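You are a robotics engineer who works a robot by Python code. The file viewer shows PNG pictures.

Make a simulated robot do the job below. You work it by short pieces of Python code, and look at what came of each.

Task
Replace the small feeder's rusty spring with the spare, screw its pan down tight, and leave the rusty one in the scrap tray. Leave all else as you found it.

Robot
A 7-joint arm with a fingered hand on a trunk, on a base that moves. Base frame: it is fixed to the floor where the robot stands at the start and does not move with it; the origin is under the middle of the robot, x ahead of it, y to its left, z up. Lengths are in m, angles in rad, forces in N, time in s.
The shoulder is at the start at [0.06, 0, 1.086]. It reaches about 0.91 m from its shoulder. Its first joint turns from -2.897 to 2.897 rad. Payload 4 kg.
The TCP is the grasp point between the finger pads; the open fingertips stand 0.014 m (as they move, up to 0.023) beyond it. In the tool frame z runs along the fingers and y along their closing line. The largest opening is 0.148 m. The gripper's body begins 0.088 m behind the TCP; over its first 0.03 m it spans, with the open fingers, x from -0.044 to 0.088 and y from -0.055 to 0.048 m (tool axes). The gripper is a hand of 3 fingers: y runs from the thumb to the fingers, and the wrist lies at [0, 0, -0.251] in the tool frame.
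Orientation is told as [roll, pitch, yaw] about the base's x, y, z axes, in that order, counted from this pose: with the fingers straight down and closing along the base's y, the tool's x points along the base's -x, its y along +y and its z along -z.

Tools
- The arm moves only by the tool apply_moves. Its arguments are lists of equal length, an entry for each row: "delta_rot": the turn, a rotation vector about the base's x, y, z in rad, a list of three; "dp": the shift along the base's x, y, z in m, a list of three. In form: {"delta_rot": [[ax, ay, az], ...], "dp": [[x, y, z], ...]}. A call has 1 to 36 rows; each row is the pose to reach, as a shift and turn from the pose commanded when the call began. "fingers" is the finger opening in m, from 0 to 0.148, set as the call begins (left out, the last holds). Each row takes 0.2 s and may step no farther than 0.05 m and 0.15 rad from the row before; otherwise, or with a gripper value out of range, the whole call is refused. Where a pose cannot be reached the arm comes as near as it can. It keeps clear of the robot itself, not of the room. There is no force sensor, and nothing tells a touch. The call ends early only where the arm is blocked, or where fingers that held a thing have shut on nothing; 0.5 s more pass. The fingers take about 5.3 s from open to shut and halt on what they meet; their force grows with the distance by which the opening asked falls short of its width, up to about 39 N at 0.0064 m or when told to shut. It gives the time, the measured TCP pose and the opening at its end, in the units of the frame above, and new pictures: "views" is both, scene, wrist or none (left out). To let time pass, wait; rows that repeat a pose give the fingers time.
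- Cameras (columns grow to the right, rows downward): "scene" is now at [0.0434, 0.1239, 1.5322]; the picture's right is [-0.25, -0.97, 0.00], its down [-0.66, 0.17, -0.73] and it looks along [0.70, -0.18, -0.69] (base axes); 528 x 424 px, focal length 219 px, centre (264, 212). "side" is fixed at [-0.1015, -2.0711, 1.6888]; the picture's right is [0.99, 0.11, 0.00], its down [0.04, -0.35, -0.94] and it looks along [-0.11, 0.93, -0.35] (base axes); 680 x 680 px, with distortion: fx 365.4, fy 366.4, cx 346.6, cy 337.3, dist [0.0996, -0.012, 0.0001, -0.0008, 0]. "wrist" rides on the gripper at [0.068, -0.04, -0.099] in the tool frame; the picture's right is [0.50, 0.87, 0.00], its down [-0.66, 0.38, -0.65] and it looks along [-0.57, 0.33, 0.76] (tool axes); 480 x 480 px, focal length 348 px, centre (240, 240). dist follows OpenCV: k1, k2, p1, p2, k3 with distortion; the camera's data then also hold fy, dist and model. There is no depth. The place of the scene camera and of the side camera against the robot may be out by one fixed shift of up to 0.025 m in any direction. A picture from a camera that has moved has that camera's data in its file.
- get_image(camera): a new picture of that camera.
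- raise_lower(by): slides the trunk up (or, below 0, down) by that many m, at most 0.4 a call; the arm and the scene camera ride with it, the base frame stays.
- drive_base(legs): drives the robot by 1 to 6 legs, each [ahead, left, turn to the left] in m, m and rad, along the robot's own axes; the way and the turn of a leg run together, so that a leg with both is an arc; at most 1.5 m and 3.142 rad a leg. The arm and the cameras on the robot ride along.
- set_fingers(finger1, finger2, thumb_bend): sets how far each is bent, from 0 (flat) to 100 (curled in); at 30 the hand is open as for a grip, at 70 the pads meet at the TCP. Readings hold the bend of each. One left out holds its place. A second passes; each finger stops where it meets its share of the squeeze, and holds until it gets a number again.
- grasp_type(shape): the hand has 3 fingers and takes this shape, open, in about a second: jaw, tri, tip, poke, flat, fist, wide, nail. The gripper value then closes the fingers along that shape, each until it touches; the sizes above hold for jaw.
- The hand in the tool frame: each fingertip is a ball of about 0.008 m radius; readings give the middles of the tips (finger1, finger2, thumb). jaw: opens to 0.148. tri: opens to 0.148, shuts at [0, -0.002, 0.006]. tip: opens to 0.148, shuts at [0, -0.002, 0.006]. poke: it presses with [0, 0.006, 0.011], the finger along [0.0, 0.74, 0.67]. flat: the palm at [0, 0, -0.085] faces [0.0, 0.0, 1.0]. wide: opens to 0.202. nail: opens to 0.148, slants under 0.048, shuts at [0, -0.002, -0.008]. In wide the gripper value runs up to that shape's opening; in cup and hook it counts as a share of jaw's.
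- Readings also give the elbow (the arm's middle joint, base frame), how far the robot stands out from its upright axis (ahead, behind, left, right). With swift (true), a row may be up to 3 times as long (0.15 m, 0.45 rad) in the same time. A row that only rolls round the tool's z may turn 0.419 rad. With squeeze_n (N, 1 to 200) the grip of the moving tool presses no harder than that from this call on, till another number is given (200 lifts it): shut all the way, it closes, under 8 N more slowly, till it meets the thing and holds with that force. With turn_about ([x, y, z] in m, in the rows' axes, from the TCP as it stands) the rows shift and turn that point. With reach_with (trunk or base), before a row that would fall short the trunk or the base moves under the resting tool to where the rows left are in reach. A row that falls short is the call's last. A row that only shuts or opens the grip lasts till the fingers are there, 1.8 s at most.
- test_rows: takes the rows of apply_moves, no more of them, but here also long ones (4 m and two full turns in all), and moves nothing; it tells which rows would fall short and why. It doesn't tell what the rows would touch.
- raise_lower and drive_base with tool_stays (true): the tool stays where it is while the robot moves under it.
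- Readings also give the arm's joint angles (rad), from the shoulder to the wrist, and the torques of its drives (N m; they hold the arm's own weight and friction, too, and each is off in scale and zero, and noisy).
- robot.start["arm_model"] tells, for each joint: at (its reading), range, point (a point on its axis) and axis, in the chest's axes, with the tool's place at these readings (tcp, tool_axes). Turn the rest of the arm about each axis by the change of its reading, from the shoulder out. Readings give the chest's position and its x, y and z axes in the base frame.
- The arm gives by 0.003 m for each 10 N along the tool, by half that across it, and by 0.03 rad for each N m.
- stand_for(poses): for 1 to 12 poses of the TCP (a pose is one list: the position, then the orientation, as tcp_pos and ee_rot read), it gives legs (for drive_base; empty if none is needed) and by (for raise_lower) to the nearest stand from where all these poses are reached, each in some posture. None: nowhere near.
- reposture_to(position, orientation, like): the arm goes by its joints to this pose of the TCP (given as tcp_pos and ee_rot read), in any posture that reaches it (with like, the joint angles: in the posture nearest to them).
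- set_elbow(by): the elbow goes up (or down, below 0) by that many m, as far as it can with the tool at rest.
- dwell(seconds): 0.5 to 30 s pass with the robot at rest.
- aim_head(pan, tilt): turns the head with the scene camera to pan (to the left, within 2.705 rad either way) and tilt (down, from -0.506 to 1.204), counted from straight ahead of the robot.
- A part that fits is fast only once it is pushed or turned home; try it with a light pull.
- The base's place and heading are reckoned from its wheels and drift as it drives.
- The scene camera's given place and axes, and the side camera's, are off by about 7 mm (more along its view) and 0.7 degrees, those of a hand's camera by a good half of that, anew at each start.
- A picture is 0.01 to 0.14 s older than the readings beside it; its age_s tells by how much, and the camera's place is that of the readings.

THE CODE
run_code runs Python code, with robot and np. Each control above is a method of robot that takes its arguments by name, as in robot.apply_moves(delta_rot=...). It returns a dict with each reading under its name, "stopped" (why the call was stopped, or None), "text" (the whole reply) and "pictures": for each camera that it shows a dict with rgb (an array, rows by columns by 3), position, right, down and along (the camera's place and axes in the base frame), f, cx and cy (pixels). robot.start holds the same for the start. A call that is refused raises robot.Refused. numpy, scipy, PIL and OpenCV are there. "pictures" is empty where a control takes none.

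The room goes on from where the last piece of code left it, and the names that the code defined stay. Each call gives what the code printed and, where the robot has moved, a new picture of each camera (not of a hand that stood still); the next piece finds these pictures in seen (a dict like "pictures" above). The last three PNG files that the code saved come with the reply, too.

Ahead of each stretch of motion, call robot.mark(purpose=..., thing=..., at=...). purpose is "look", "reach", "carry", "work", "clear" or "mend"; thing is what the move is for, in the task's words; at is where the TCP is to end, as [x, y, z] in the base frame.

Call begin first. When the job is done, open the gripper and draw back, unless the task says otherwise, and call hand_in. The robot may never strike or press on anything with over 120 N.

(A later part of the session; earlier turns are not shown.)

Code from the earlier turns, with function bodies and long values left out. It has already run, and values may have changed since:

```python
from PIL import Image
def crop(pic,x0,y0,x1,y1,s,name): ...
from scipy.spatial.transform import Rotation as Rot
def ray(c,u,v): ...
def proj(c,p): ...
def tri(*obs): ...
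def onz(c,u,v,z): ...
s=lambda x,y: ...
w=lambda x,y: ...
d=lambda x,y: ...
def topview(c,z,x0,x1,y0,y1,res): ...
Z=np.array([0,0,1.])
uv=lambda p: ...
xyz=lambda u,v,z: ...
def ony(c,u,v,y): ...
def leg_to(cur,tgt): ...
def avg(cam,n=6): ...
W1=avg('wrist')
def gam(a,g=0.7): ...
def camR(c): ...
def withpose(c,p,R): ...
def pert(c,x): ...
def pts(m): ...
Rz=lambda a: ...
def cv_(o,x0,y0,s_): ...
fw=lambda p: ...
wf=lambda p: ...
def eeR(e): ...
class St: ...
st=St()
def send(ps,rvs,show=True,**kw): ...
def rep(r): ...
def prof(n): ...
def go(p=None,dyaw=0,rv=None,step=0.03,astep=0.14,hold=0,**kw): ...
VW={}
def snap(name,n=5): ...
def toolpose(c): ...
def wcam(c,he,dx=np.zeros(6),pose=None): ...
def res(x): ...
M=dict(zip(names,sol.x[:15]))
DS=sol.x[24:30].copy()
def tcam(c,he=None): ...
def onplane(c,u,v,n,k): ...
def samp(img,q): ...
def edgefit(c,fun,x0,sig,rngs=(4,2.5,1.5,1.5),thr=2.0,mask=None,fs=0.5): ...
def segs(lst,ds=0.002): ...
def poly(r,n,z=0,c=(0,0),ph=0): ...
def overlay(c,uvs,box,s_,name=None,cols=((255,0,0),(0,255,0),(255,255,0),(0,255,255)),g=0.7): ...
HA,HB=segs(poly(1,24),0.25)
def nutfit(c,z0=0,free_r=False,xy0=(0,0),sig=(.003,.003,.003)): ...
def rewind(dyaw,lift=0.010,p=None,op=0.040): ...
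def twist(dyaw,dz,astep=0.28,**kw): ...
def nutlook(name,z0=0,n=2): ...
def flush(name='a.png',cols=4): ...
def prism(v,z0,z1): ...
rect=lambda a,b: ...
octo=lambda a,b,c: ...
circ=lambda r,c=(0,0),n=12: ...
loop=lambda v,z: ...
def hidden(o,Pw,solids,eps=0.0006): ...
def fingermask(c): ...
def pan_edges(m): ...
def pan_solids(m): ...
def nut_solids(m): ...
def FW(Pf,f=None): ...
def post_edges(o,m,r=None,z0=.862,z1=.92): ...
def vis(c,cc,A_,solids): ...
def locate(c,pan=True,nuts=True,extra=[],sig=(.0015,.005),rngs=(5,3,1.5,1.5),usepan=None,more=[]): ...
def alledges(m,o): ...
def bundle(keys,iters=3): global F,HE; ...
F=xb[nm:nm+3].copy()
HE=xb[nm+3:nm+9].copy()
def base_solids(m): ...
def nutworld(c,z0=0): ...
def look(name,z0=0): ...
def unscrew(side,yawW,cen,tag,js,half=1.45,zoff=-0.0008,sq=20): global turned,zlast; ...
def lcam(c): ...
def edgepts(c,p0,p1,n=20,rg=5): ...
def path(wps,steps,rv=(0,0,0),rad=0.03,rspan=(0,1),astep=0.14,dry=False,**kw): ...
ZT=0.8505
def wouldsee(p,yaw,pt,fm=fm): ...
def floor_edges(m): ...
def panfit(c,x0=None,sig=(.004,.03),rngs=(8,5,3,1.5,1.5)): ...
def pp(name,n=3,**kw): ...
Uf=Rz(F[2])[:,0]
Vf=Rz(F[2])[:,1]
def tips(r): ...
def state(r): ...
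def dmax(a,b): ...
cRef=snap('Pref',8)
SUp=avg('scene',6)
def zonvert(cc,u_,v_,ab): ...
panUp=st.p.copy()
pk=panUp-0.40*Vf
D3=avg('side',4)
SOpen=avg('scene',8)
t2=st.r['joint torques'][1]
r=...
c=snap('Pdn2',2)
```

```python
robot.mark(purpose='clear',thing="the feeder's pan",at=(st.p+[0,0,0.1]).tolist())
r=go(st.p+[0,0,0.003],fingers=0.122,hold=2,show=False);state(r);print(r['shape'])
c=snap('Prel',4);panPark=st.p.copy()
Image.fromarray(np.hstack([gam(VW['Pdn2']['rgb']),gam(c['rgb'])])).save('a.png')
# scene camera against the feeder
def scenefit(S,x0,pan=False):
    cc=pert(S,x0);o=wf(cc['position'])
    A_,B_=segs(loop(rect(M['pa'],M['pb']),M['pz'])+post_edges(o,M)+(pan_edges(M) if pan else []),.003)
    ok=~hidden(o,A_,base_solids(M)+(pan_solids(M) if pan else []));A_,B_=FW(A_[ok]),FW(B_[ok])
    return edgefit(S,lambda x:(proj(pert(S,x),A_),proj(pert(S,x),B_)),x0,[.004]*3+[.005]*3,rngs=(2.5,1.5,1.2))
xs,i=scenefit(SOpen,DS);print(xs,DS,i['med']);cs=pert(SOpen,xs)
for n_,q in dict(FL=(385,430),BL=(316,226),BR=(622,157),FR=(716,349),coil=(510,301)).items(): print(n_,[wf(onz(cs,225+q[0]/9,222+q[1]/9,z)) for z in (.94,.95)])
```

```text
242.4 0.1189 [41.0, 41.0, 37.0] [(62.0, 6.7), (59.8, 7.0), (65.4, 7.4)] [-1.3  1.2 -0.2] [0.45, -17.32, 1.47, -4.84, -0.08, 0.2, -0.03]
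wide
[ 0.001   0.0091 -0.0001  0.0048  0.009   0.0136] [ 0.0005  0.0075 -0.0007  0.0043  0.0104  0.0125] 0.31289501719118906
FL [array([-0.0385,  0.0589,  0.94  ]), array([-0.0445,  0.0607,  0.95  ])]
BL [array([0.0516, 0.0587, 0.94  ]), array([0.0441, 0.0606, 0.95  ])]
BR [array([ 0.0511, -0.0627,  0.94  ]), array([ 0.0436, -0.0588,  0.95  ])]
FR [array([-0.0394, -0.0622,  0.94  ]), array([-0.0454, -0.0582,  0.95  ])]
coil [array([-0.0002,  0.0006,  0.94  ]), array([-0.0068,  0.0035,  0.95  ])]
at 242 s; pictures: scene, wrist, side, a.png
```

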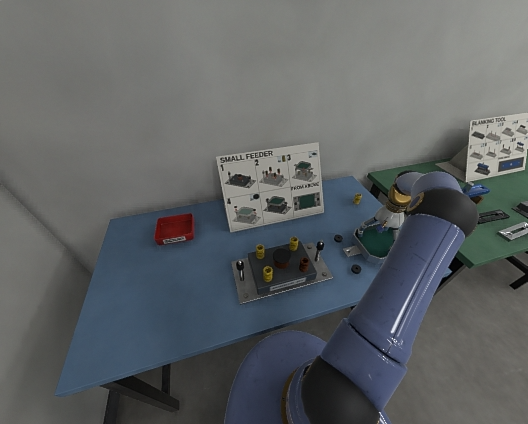

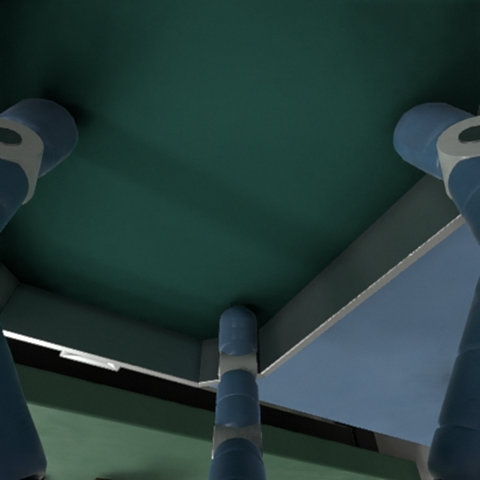

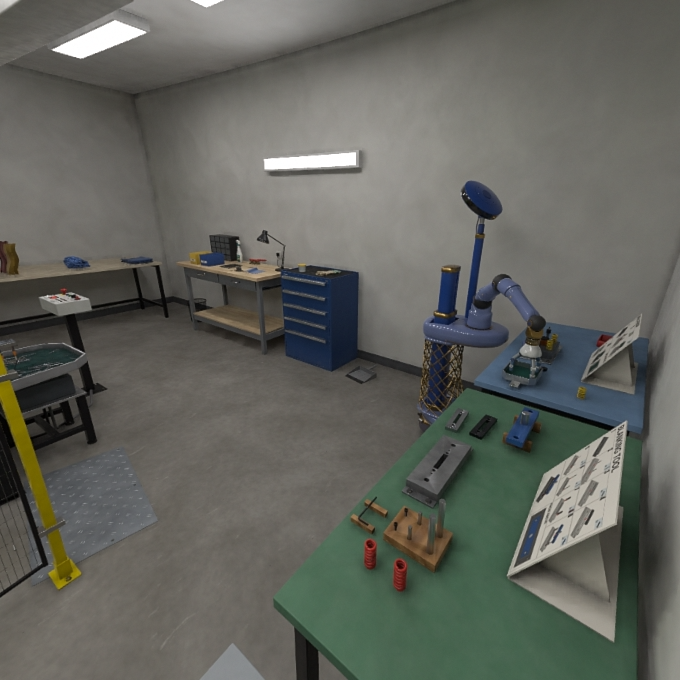

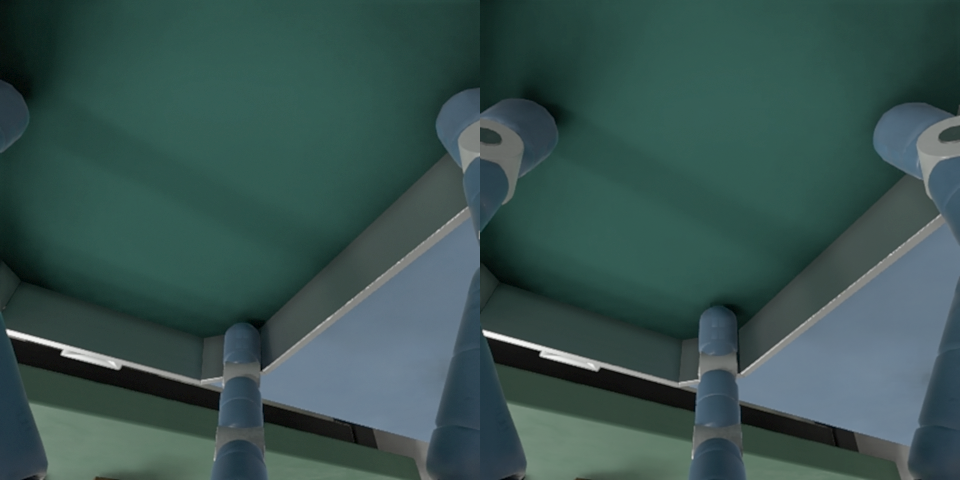

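```python
sR=fw([-0.045,-0.06,0.95])
robot.mark(purpose='reach',thing="rusty spring",at=(sR-[0,0,0.008]).tolist())
r=path([[st.p[0],st.p[1],1.015],[sR[0],sR[1],1.015],sR+[0,0,0.035]],[.012,.035,.035,.012],rv=[0,0,-1.15-st.yaw],rad=[0.07,0.03],rspan=(.15,.9),fingers=0.044);state(r)
spring_solids=lambda skip=():[prism(circ(.0145,(sa*.045,sb*.06)),.89,.952) for sa in (-1,1) for sb in (-1,1) if (sa,sb) not in skip]+[prism(circ(.03),.89,.942)]
c=snap('S0',5);p,R,i=locate(c,pan=False,nuts=False,extra=spring_solids());print(wf(p),p-st.p,i['n'],i['med'],i['sd'])
cc=lcam(c)
ring=lambda r_,cen:FW(HA*r_+cen)
overlay(c,[i['uv'][i['ok']],np.vstack([proj(cc,ring(.013,[sa*.045,sb*.06,.95])) for sa in (-1,1) for sb in (-1,1)])],(0,0,480,480),2.5,'a.png');
```

```text
t 246.2 tcp [0.6971, -0.0007, 0.9862] err mm [-0.   0.7  1.2] rot err [-0.002  0.002 -0.002] open 0.0435 bend [58.0, 58.0, 59.0]  
   q [1.0, 0.126, 0.735, 2.175, -0.112, 0.878, -1.164] tau [0.13, -7.06, 0.61, -5.34, 0.06, 0.1, -0.01] trunk 0.069
246.2 0.0435 [58.0, 58.0, 59.0] [(30.0, 6.7), (29.9, 6.3), (29.8, 5.8)] [-0.   0.7  1.2] [0.13, -7.06, 0.61, -5.34, 0.06, 0.1, -0.01]
[-0.0465 -0.0596  0.9865] [-0.0011  0.0011  0.0015] 175 0.10310758692601683 [0.0006 0.0005 0.0007 0.004  0.004  0.001 ]
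at 246 s; pictures: scene, wrist, side, a.png
```

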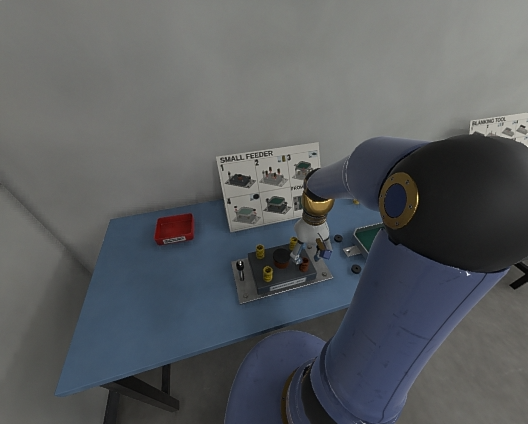

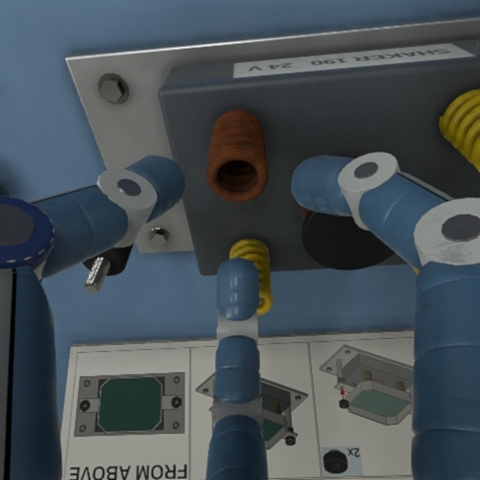

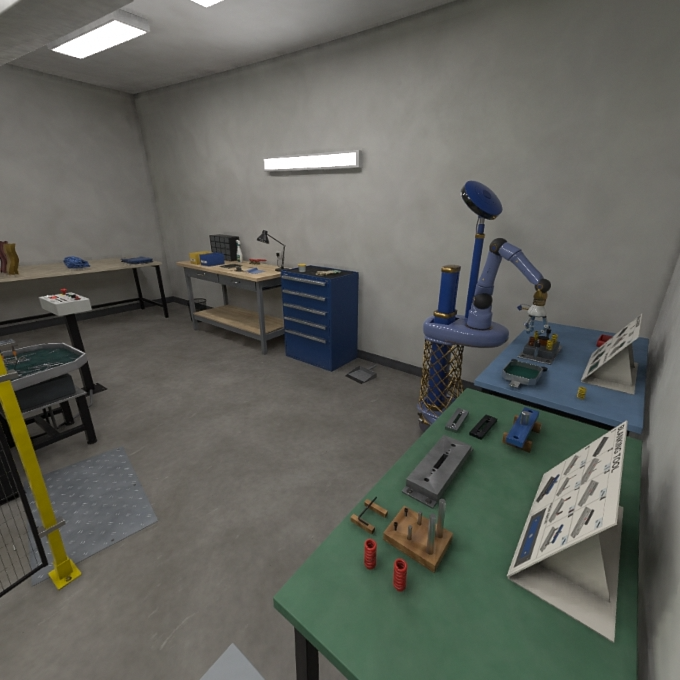

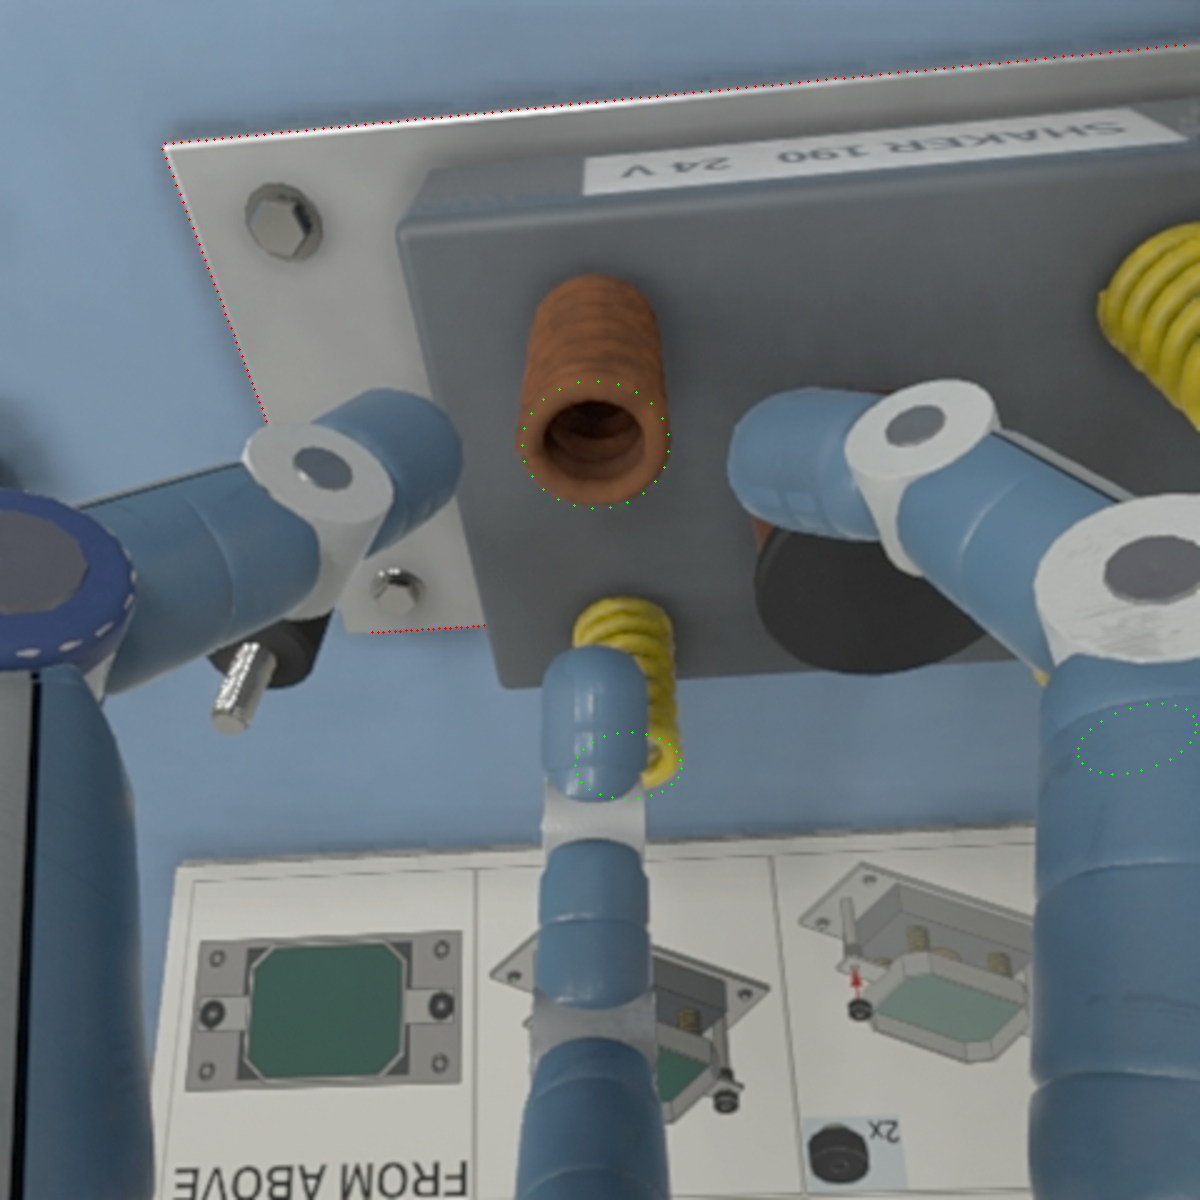

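```python
r=go(sR+[0.0004,-0.0006,-0.009],step=0.012)
c=snap('S1',3);p,R,i=locate(c,pan=False,nuts=False,extra=spring_solids());print(wf(p),p-st.p,i['n'],i['med'])
r=go(fingers=0.015,squeeze_n=20);state(r);c1=snap('S2',2)
assert 0.02<r['opening']<0.031
robot.mark(purpose='work',thing="rusty spring",at=(st.p+[0,0,0.045]).tolist())
r=go(st.p+[0,0,0.045],step=0.007);state(r);c2=snap('S3',5)
Image.fromarray(np.hstack([overlay(x,[],(0,0,480,480),1.3) for x in (c,c1,c2)])).save('a.png')
Image.fromarray(np.hstack([overlay(SOpen,[],(145,200,205,260),12),overlay(W1,[],(300,300,420,420),6)])).save('b.png')
```

```text
t 247.5 tcp [0.6981, -0.0021, 0.9412] err mm [ 0.6 -0.1  0.2] rot err [-0.     0.003 -0.002] open 0.0435 bend [58.0, 58.0, 59.0]  
   q [0.939, 0.241, 0.695, 2.222, -0.227, 0.747, -1.058] tau [-0.11, -8.69, 1.21, -4.23, 0.04, 0.0, 0.0] trunk 0.069
[-0.0438 -0.0596  0.942 ] [0.0008 0.0003 0.001 ] 172 0.19551350135084528
t 248.6 tcp [0.698, -0.0021, 0.9414] err mm [ 0.5 -0.1  0.4] rot err [-0.002  0.002 -0.002] open 0.0259 bend [64.0, 65.0, 64.0]  
   q [0.941, 0.239, 0.695, 2.224, -0.227, 0.747, -1.058] tau [-0.43, -8.21, 1.3, -4.77, 0.04, 0.06, 0.0] trunk 0.069
248.6 0.0259 [64.0, 65.0, 64.0] [(19.4, 4.4), (18.8, 5.4), (17.9, 5.8)] [ 0.5 -0.1  0.4] [-0.43, -8.21, 1.3, -4.77, 0.04, 0.06, 0.0]
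t 250.6 tcp [0.6978, -0.0024, 0.9881] err mm [ 0.3 -0.4  2.1] rot err [-0.002  0.002 -0.002] open 0.0254 bend [64.0, 65.0, 64.0]  
   q [0.984, 0.127, 0.719, 2.164, -0.11, 0.883, -1.162] tau [-0.46, -6.57, 0.58, -5.4, -0.1, 0.09, 0.02] trunk 0.069
250.6 0.0254 [64.0, 65.0, 64.0] [(19.4, 4.4), (18.8, 5.4), (17.9, 5.8)] [ 0.3 -0.4  2.1] [-0.46, -6.57, 0.58, -5.4, -0.1, 0.09, 0.02]
at 251 s; pictures: scene, wrist, side, a.png, b.png
```

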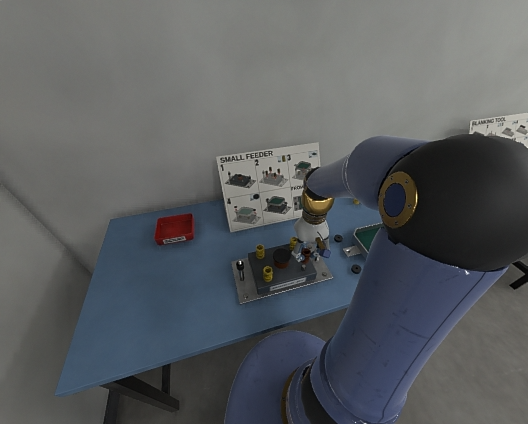

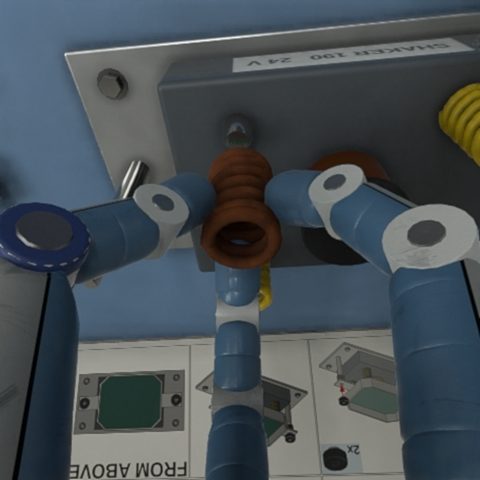

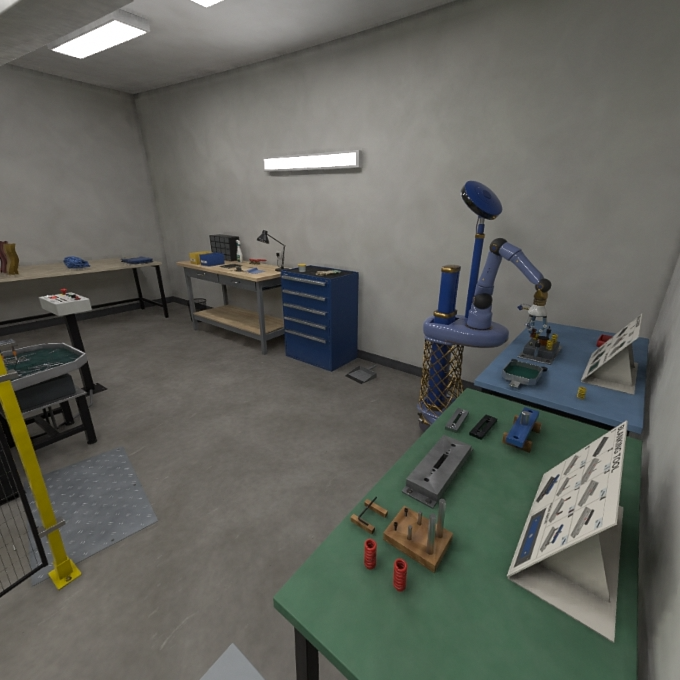

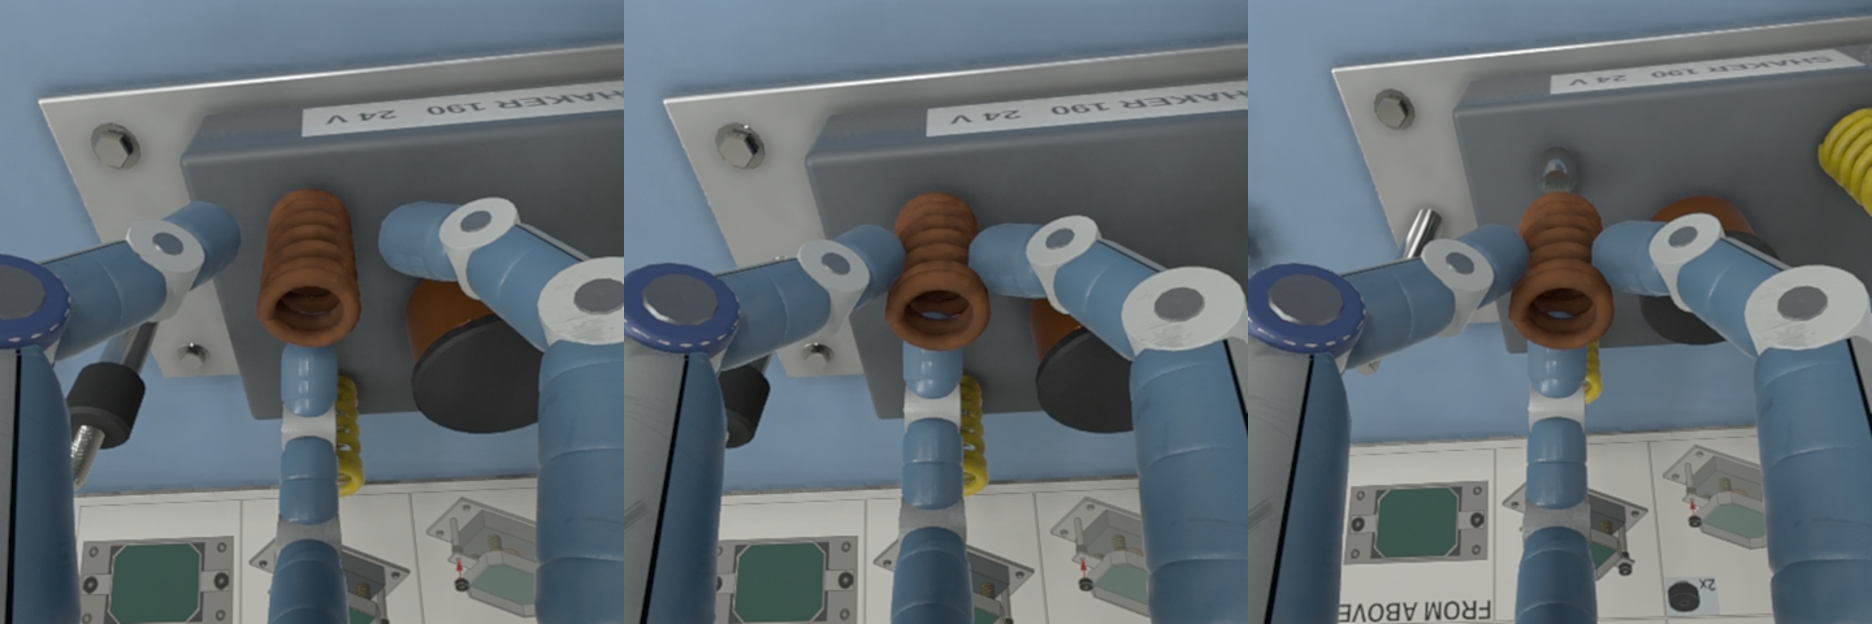

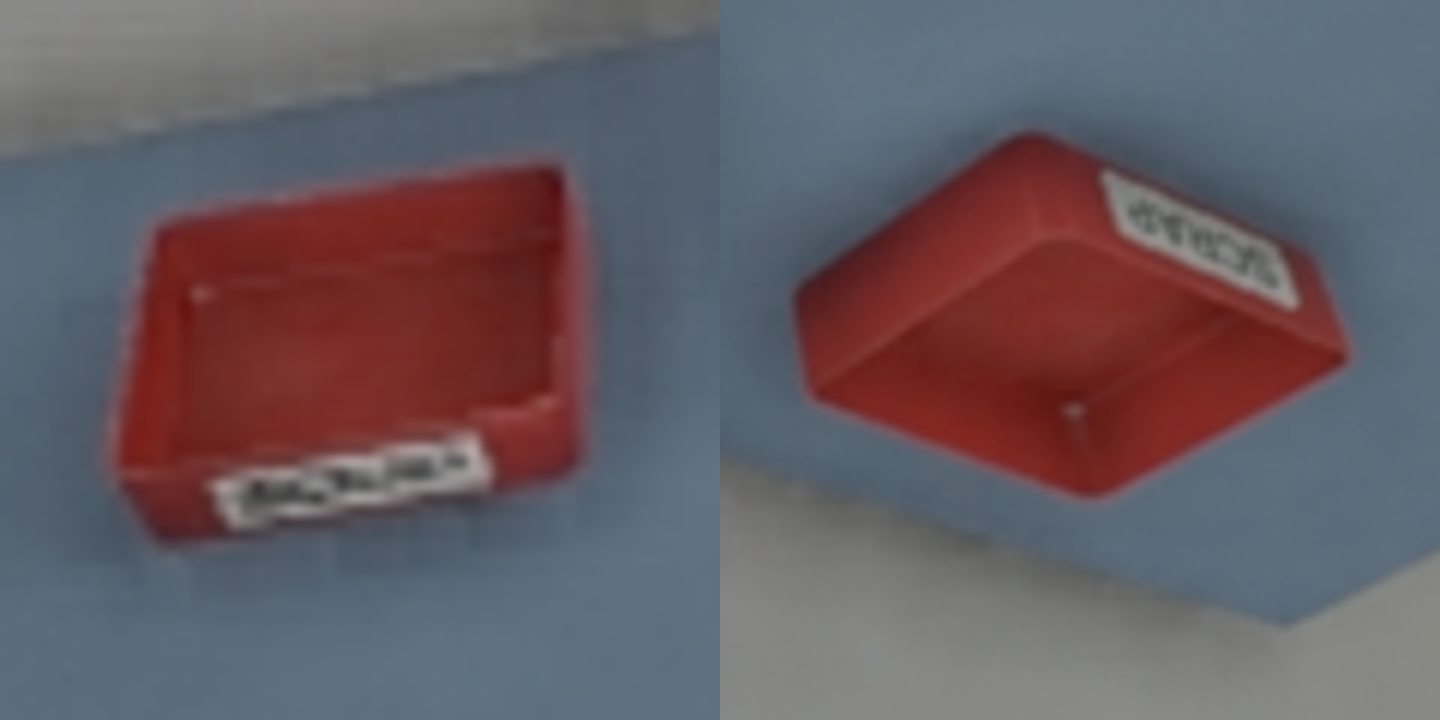

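```python
cw=lcam(VW['w1'])
s_=lambda x,y:(cs,145+x/12,200+y/12);w_=lambda x,y:(cw,300+(x-720)/6,300+y/6)
T=[tri(s_(*a),w_(*b)) for a,b in [((108,472),(1358,357)),((575,405),(1050,226)),((568,156),(802,398)),((155,222),(1096,503))]]
for t_ in T: print(wf(t_[0]),t_[1])
tray=np.mean([t_[0] for t_ in T],0);print(tray,wf(tray))
c=VW['S3'];locate(c,pan=False,nuts=False,extra=spring_solids());
print('block corner',wf(tri((lcam(VW['S0']),398/2.5,232/2.5),(cs,225+826/9,222+458/9))[0]))
overlay(c,[proj(lcam(c),ring(.007,[-.045,-.06,z])) for z in (.902,.912,.922)],(205,100,275,170),12,'a.png')
sh=np.array([0.4735,0.2553,1.086]);dirT=tray-sh;dirT[2]=0;print(np.linalg.norm(dirT));dirT/=np.linalg.norm(dirT)
for tilt in (20,25,30,35):
    rv=np.cross(dirT,Z)*np.radians(tilt);tg=tray-0.015*dirT;tg[2]=0.90
    print(tilt,Rot.from_rotvec(rv).apply([0,0,-1]),robot.test_rows(dp=[(tg-st.p).tolist()],delta_rot=[rv.tolist()])['text'])
```

```text
[0.2375 0.424  0.8885] [array([-0. , -0.1]), array([ 0.1, -0.3])]
[0.2258 0.2812 0.8904] [array([-0.1, -0.6]), array([ 0.4, -1.1])]
[0.3428 0.2778 0.8921] [array([-0. , -0.3]), array([ 0.2, -0.5])]
[0.3522 0.417  0.8894] [array([-0. , -0.4]), array([ 0.3, -0.7])]
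[1.1951 0.1777 0.8901] [0.2896 0.35   0.8901]
block corner [-0.0671 -0.0993  0.8957]
0.7257470150561983
20 [ 0.3401 -0.0366 -0.9397] every row is in reach
fingertips at the last pose, as now bent (base frame): [[1.184, 0.199, 0.896], [1.195, 0.168, 0.903], [1.166, 0.171, 0.891]]
25 [ 0.4202 -0.0452 -0.9063] every row is in reach
fingertips at the last pose, as now bent (base frame): [[1.184, 0.198, 0.897], [1.195, 0.168, 0.904], [1.167, 0.171, 0.89]]
30 [ 0.4971 -0.0535 -0.866 ] every row is in reach
fingertips at the last pose, as now bent (base frame): [[1.185, 0.198, 0.897], [1.195, 0.168, 0.905], [1.168, 0.171, 0.889]]
35 [ 0.5703 -0.0614 -0.8192] every row is in reach
fingertips at the last pose, as now bent (base frame): [[1.185, 0.198, 0.897], [1.194, 0.168, 0.907], [1.169, 0.171, 0.888]]
at 251 s; pictures: scene, wrist, side, a.png
```

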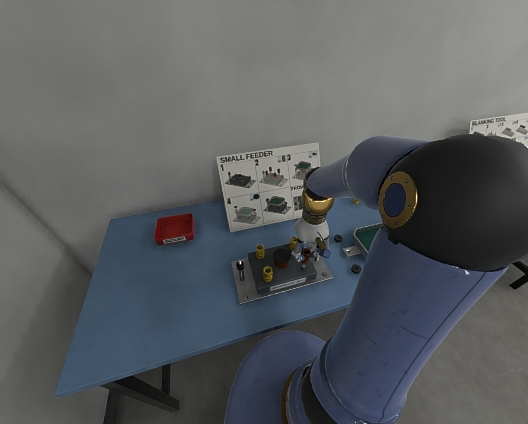

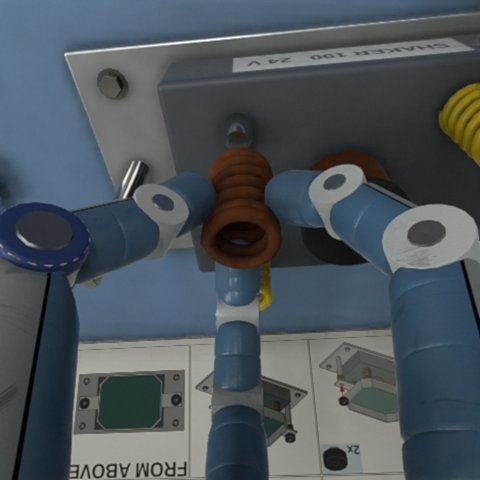

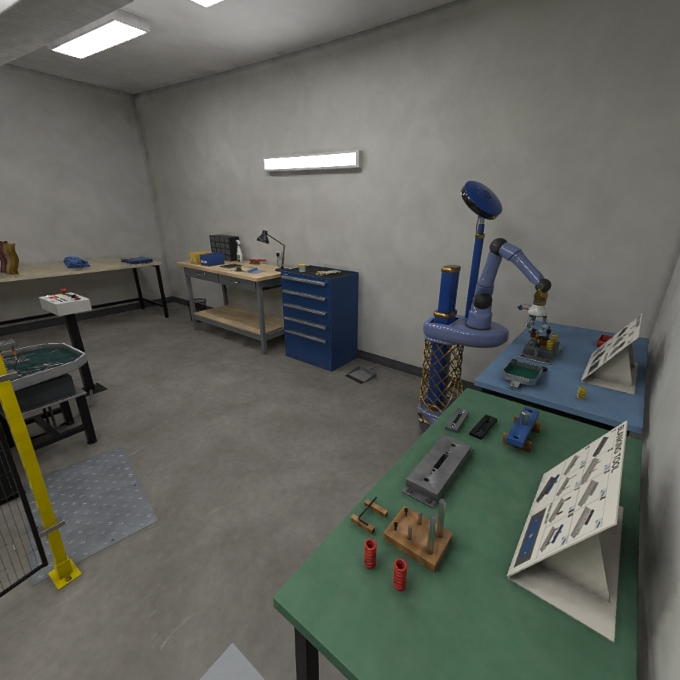

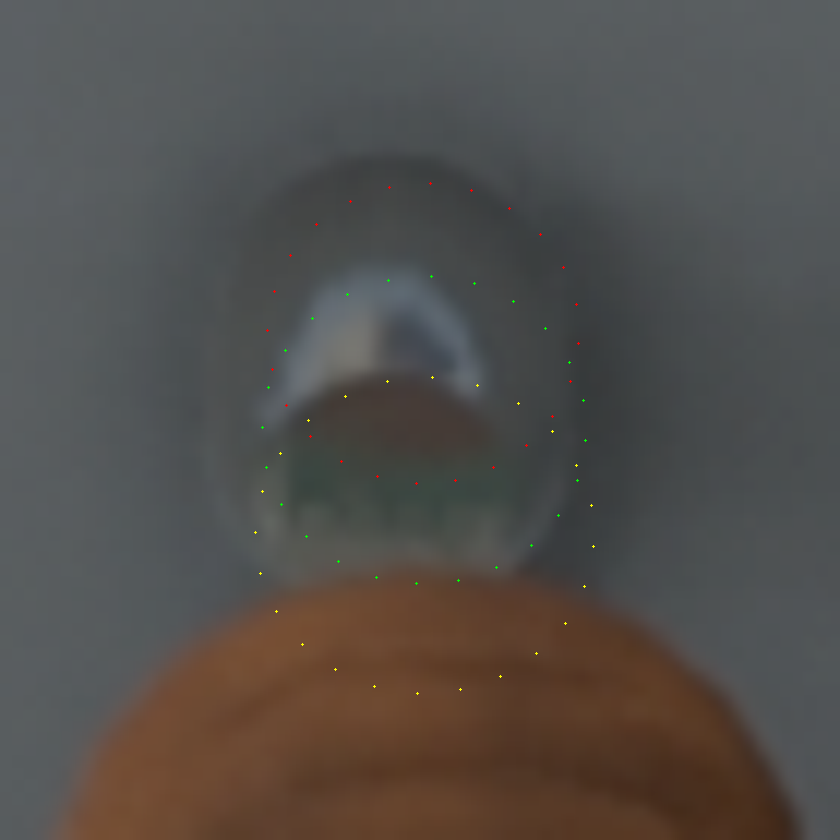

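```python
rvT=np.cross(dirT,Z)*np.radians(22);tg=tray-0.014*dirT;tg[2]=0.899
robot.mark(purpose='carry',thing="rusty spring",at=tg.tolist())
wps=[[st.p[0],st.p[1],1.035],fw([0.06,0.26,1.035]),tg+[0,0,0.085]-0.01*dirT,tg+[0,0,0.015]]
print(path(wps,[.015,.03,.04,.025,.012],rv=rvT,rad=[.03,.1,.04],rspan=(.2,.75),dry=True))
r=path(wps,[.015,.03,.04,.025,.012],rv=rvT,rad=[.03,.1,.04],rspan=(.2,.75));state(r)
c=snap('T0',3);cc=wcam(c,HE)
overlay(c,[proj(cc,segs([(T[i][0],T[(i+1)%4][0]) for i in range(4)])[0])],(0,0,480,480),2,'a.png');
```

```text
('every row is in reach\nfingertips at the last pose, as now bent (base frame): [[1.185, 0.198, 0.91], [1.196, 0.168, 0.917], [1.167, 0.171, 0.905]]', 22)
t 255.5 tcp [1.1815, 0.1784, 0.9145] err mm [ 0.3 -0.8  0.5] rot err [0.003 0.001 0.   ] open 0.0255 bend [64.0, 66.0, 63.0]  
   q [-0.166, 1.089, 0.644, 0.942, -0.712, 0.897, -0.213] tau [0.23, -20.63, 3.42, -5.13, -0.16, -0.42, 0.04] trunk 0.069
255.5 0.0255 [64.0, 66.0, 63.0] [(19.0, 4.9), (16.7, 4.3), (17.9, 5.8)] [ 0.3 -0.8  0.5] [0.23, -20.63, 3.42, -5.13, -0.16, -0.42, 0.04]
at 255 s; pictures: scene, wrist, side, a.png
```

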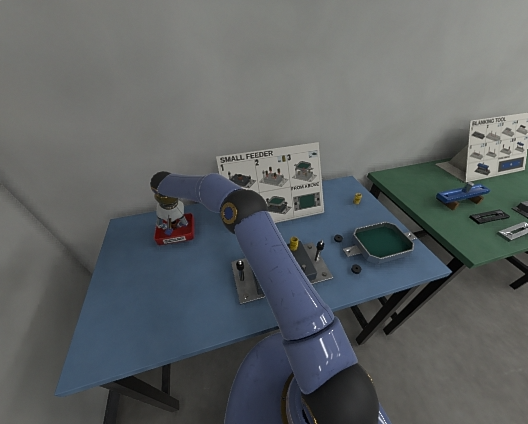

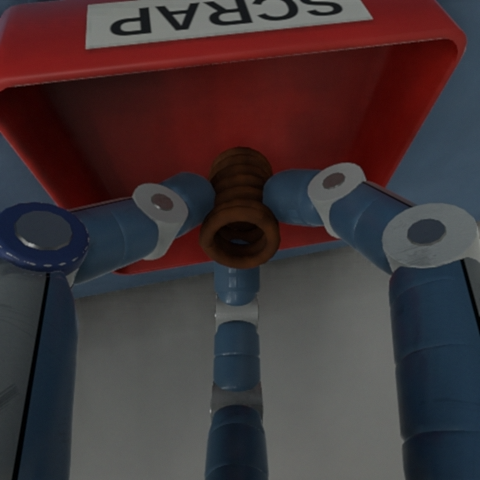

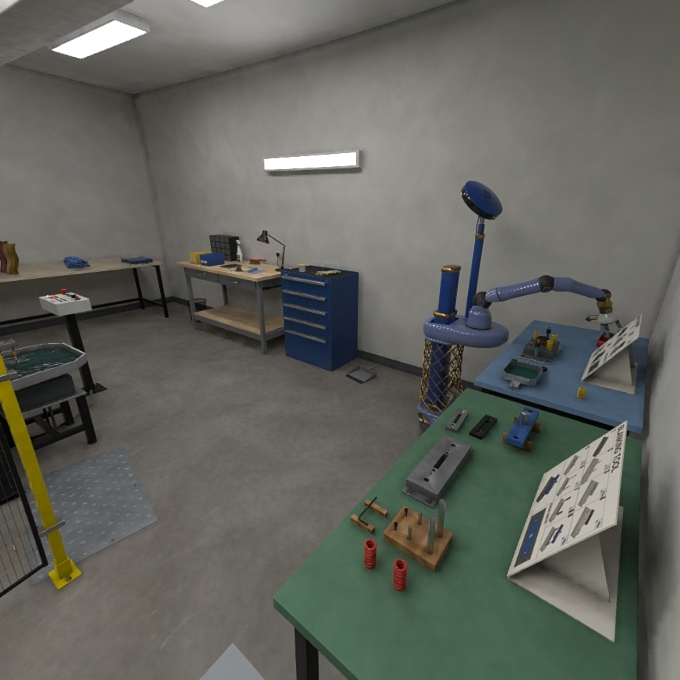

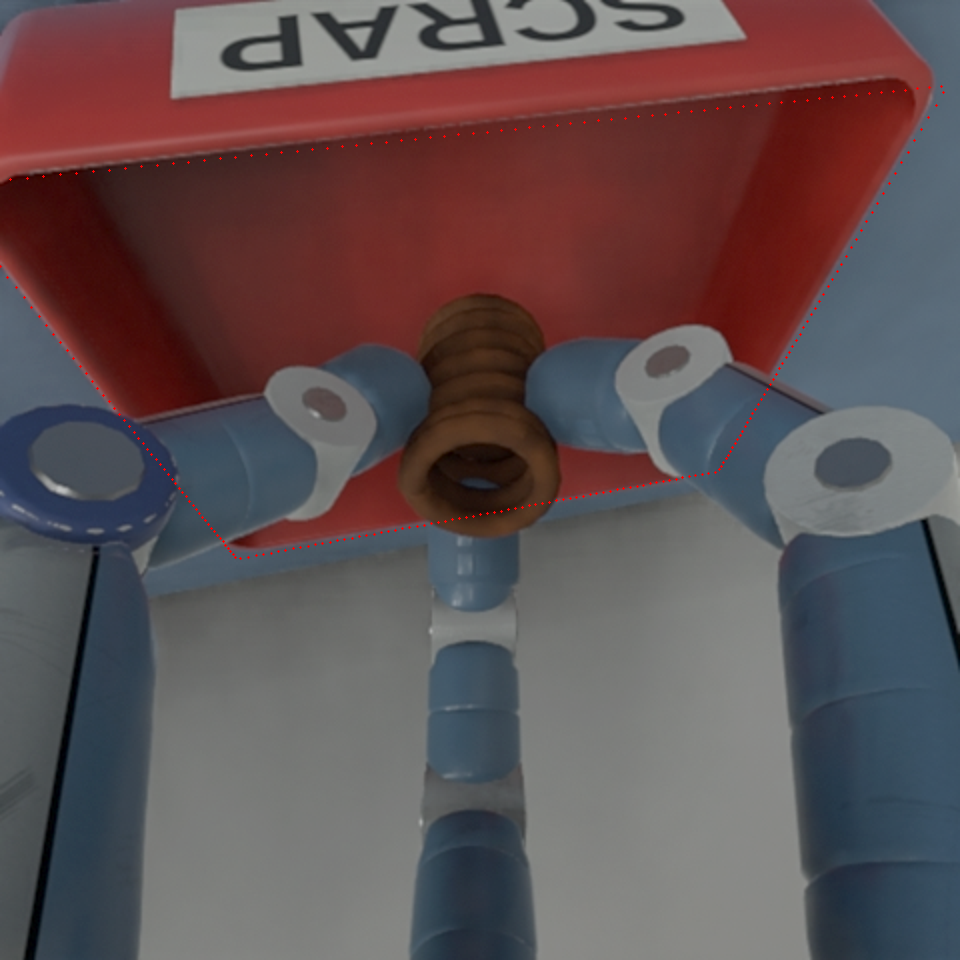

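```python
tc=tcam(c);ec=np.array([.866,-.5,0])
print([ (z,np.round(proj(tc,ec*.0135+[0,0,z]),1)) for z in (.036,.039,.042,.045)])
zb=min(np.arange(.03,.05,.0005),key=lambda z:abs(proj(tc,ec*.0135+[0,0,z])[1]-147))+0.0015;print(zb)
tl=np.radians(15);tg2=tray-0.014*dirT;tg2[2]=ZT+0.003+zb*np.cos(tl)+0.0135*np.sin(tl)+0.0008
rv2=np.cross(dirT,Z)*np.radians(-7)
tx=robot.test_rows(dp=[(tg2-st.p).tolist()],delta_rot=[rv2.tolist()])['text'];print(tg2,tx)
assert tx.startswith('every') and 0.894<tg2[2]<0.905
SP=avg('scene',6)
r=go(tg2,rv=rv2,step=0.005);state(r)
robot.mark(purpose='clear',thing="rusty spring",at=(st.p+[0,0,0.1]).tolist())
r=go(fingers=0.05);state(r)
```

```text
[(0.036, array([238.6, 148.3])), (0.039, array([238.6, 145. ])), (0.042, array([238.6, 141.8])), (0.045, array([238.6, 138.7]))]
0.038500000000000006
[1.1812 0.1792 0.895 ] every row is in reach
fingertips at the last pose, as now bent (base frame): [[1.183, 0.198, 0.891], [1.195, 0.169, 0.896], [1.166, 0.171, 0.887]]
t 257.0 tcp [1.1802, 0.1777, 0.8964] err mm [-1.  -1.5  1.4] rot err [-0.004 -0.002  0.005] open 0.0255 bend [65.0, 65.0, 63.0]  
   q [-0.243, 1.225, 0.651, 0.665, -0.677, 1.115, -0.319] tau [-0.32, -20.64, 2.22, -4.79, -0.22, -0.27, 0.03] trunk 0.069
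257.0 0.0255 [65.0, 65.0, 63.0] [(19.0, 4.9), (17.4, 3.5), (17.9, 5.8)] [-1.  -1.5  1.4] [-0.32, -20.64, 2.22, -4.79, -0.22, -0.27, 0.03]
t 258.5 tcp [1.18, 0.1789, 0.8965] err mm [-1.2 -0.3  1.5] rot err [0.002 0.004 0.004] open 0.0493 bend [57.0, 57.0, 56.0]  
   q [-0.246, 1.234, 0.653, 0.644, -0.674, 1.129, -0.328] tau [-0.23, -21.07, 2.58, -5.26, -0.05, -0.19, 0.0] trunk 0.069
258.5 0.0493 [57.0, 57.0, 56.0] [(32.3, 5.8), (32.6, 5.7), (33.7, 5.9)] [-1.2 -0.3  1.5] [-0.23, -21.07, 2.58, -5.26, -0.05, -0.19, 0.0]
at 259 s; pictures: scene, wrist, side
```

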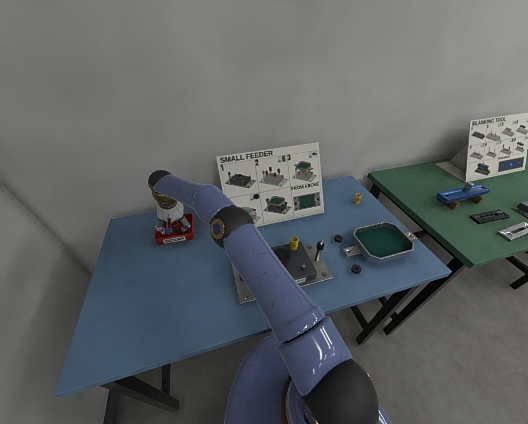

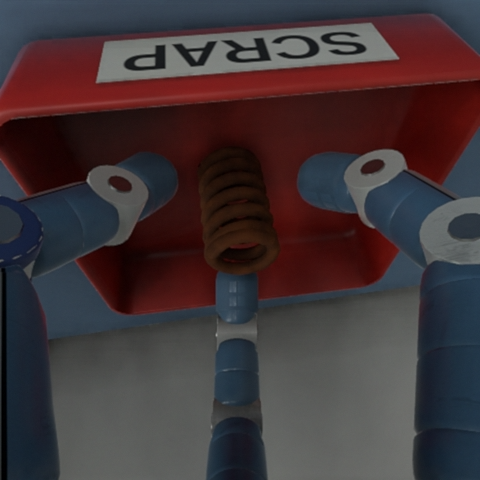

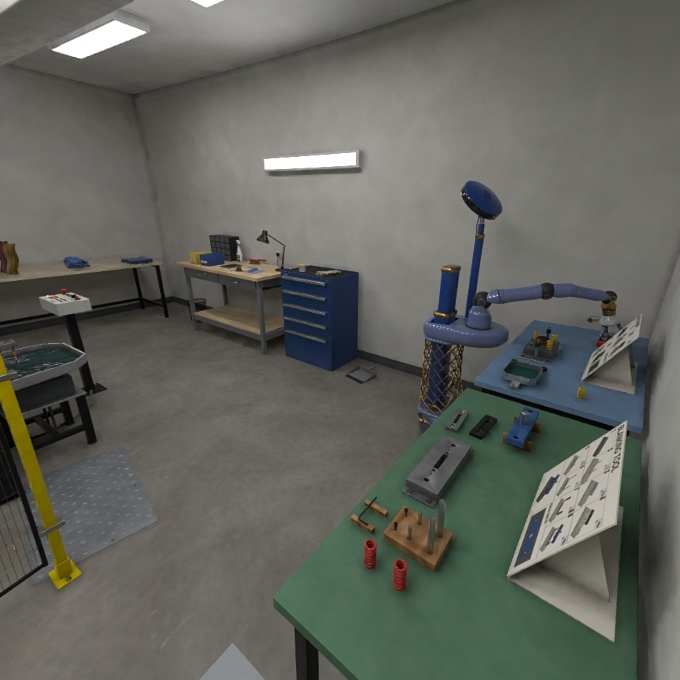

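```python
print(wf(onz(cs,290+667/10,180+222/10,ZT)),wf(onz(cs,290+686/10,180+148/10,ZT+.05)))
print(wf(onz(lcam(VW['t9']),311,389,ZT)),wf(onz(lcam(VW['t9']),315,428,ZT+.05)),wf(onz(lcam(VW['L0']),129,440,ZT)))
robot.mark(purpose='clear',thing="rusty spring",at=(st.p+[0,0,0.05]).tolist())
r=go(st.p+[0,0,0.045]+0.004*dirT,rv=np.cross(dirT,Z)*np.radians(6),step=0.016,show=False)
robot.mark(purpose='reach',thing="spare spring",at=fw([0.245,-0.46,0.892]).tolist())
rv=Rot.from_matrix(Rz(-1.15)@st.R.T).as_rotvec()
r=path([st.p+[0,0,0.07]-0.04*dirT,fw([0.08,0.25,1.04]),fw([0.10,-0.11,1.04])],[.02,.035,.045,.025],rv=rv,rad=[.04,.09],rspan=(.1,.6));st.yaw=-1.15
SA=avg('scene',4);cA=snap('preB',4)
```

```text
[ 0.2493 -0.4667  0.8505] [ 0.2449 -0.4576  0.9005]
[ 0.2474 -0.4619  0.8505] [ 0.2462 -0.4649  0.9005] [ 0.2435 -0.4659  0.8505]
t 263.7 tcp [0.7942, -0.1182, 1.0406] err mm [-1.4  0.7  0.6] rot err [0.004 0.002 0.002] open 0.049 bend [57.0, 56.0, 56.0]  
   q [0.852, 0.552, 0.782, 1.494, -0.394, 1.262, -0.99] tau [-0.39, -13.52, 2.86, -5.22, -0.1, -0.03, 0.01] trunk 0.069
at 264 s; pictures: scene, wrist, side
```

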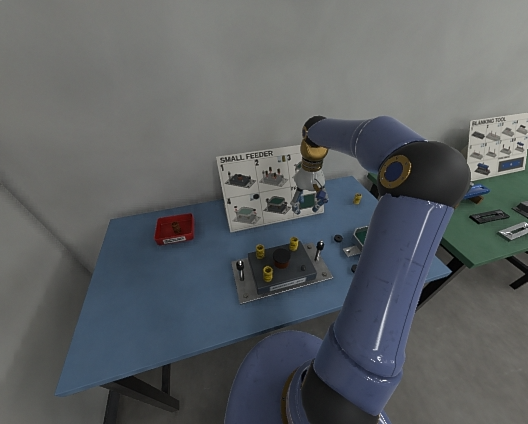

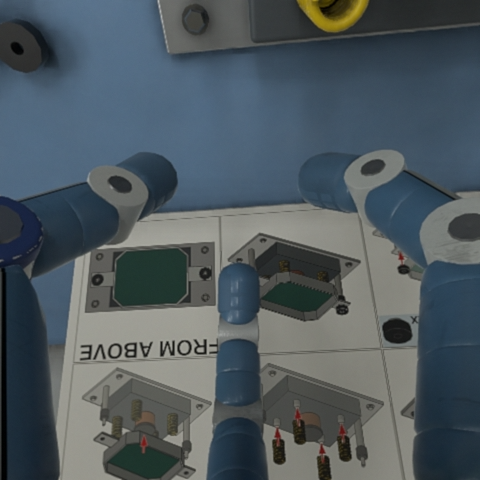

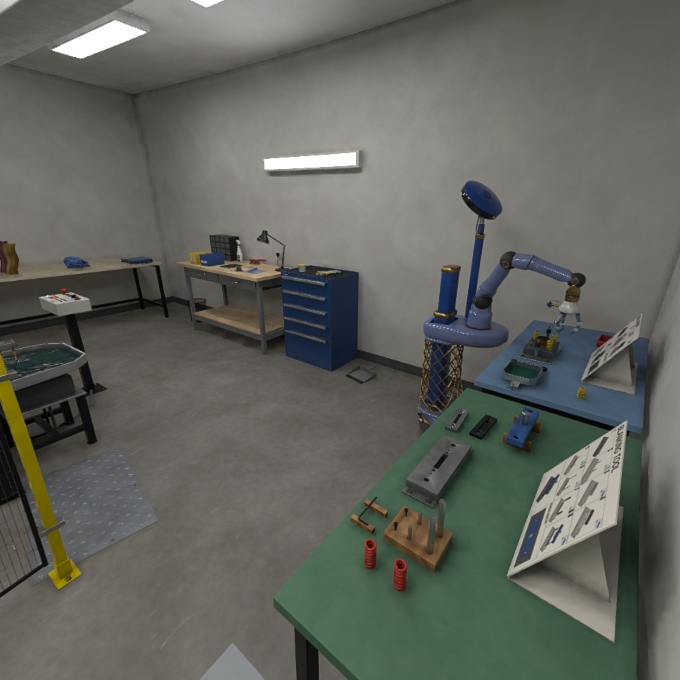

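```python
def drive(leg):
    b0=np.array(st.r['robot x, y, heading']);r=robot.drive_base(legs=[leg]);b1=np.array(r['robot x, y, heading']);dy=b1[2]-b0[2]
    st.p=Rz(dy)@(st.p-[b0[0],b0[1],0])+[b1[0],b1[1],0];st.R=Rz(dy)@st.R;st.yaw+=dy;st.r=r;print(b0,b1,wf([b1[0],b1[1],0]));rep(r);return r
baseA=np.array(st.r['robot x, y, heading'])
r=drive([0,-0.33,0]);assert not r['stopped']
sp=fw([0.246,-0.463,0.9005])
tg=sp+[0,0,0.035]
print(robot.test_rows(dp=[(tg-st.p).tolist(),(sp-[0,0,.01]-st.p).tolist()],delta_rot=[[0,0,0]]*2)['text'])
r=path([[tg[0],tg[1],1.0],tg],[.02,.03,.012],rad=[.04])
c=snap('Y0',4);cc=wcam(c,HE)
overlay(c,[proj(cc,HA*.0135+sp),proj(cc,HA*.0135+sp-[0,0,.05])],(140,80,340,280),5,'a.png');
```

```text
[ 0.4201  0.2843 -0.547 ] [ 0.2565  0.0127 -0.545 ] [-0.4299 -0.275   0.    ]
t 266.3 tcp [0.626, -0.3903, 1.0414] err mm [-6.8 -0.5  1.4] rot err [0.001 0.003 0.   ] open 0.049 bend [57.0, 56.0, 56.0]  
   q [0.85, 0.552, 0.782, 1.496, -0.396, 1.26, -0.988] tau [-0.24, -13.45, 2.93, -5.25, 0.01, 0.06, -0.03] trunk 0.069
every row is in reach
fingertips at the last pose, as now bent (base frame): [[0.734, -0.465, 0.885], [0.758, -0.516, 0.885], [0.701, -0.511, 0.885]]
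t 268.8 tcp [0.7322, -0.4982, 0.9344] err mm [-6.7 -1.5 -1.1] rot err [ 0.001 -0.001 -0.003] open 0.049 bend [57.0, 56.0, 56.0]  
   q [0.471, 1.164, 0.609, 0.614, -0.555, 1.461, -1.1] tau [0.19, -20.77, 2.48, -4.84, 0.01, -0.03, 0.01] trunk 0.069
at 269 s; pictures: scene, wrist, side, a.png
```

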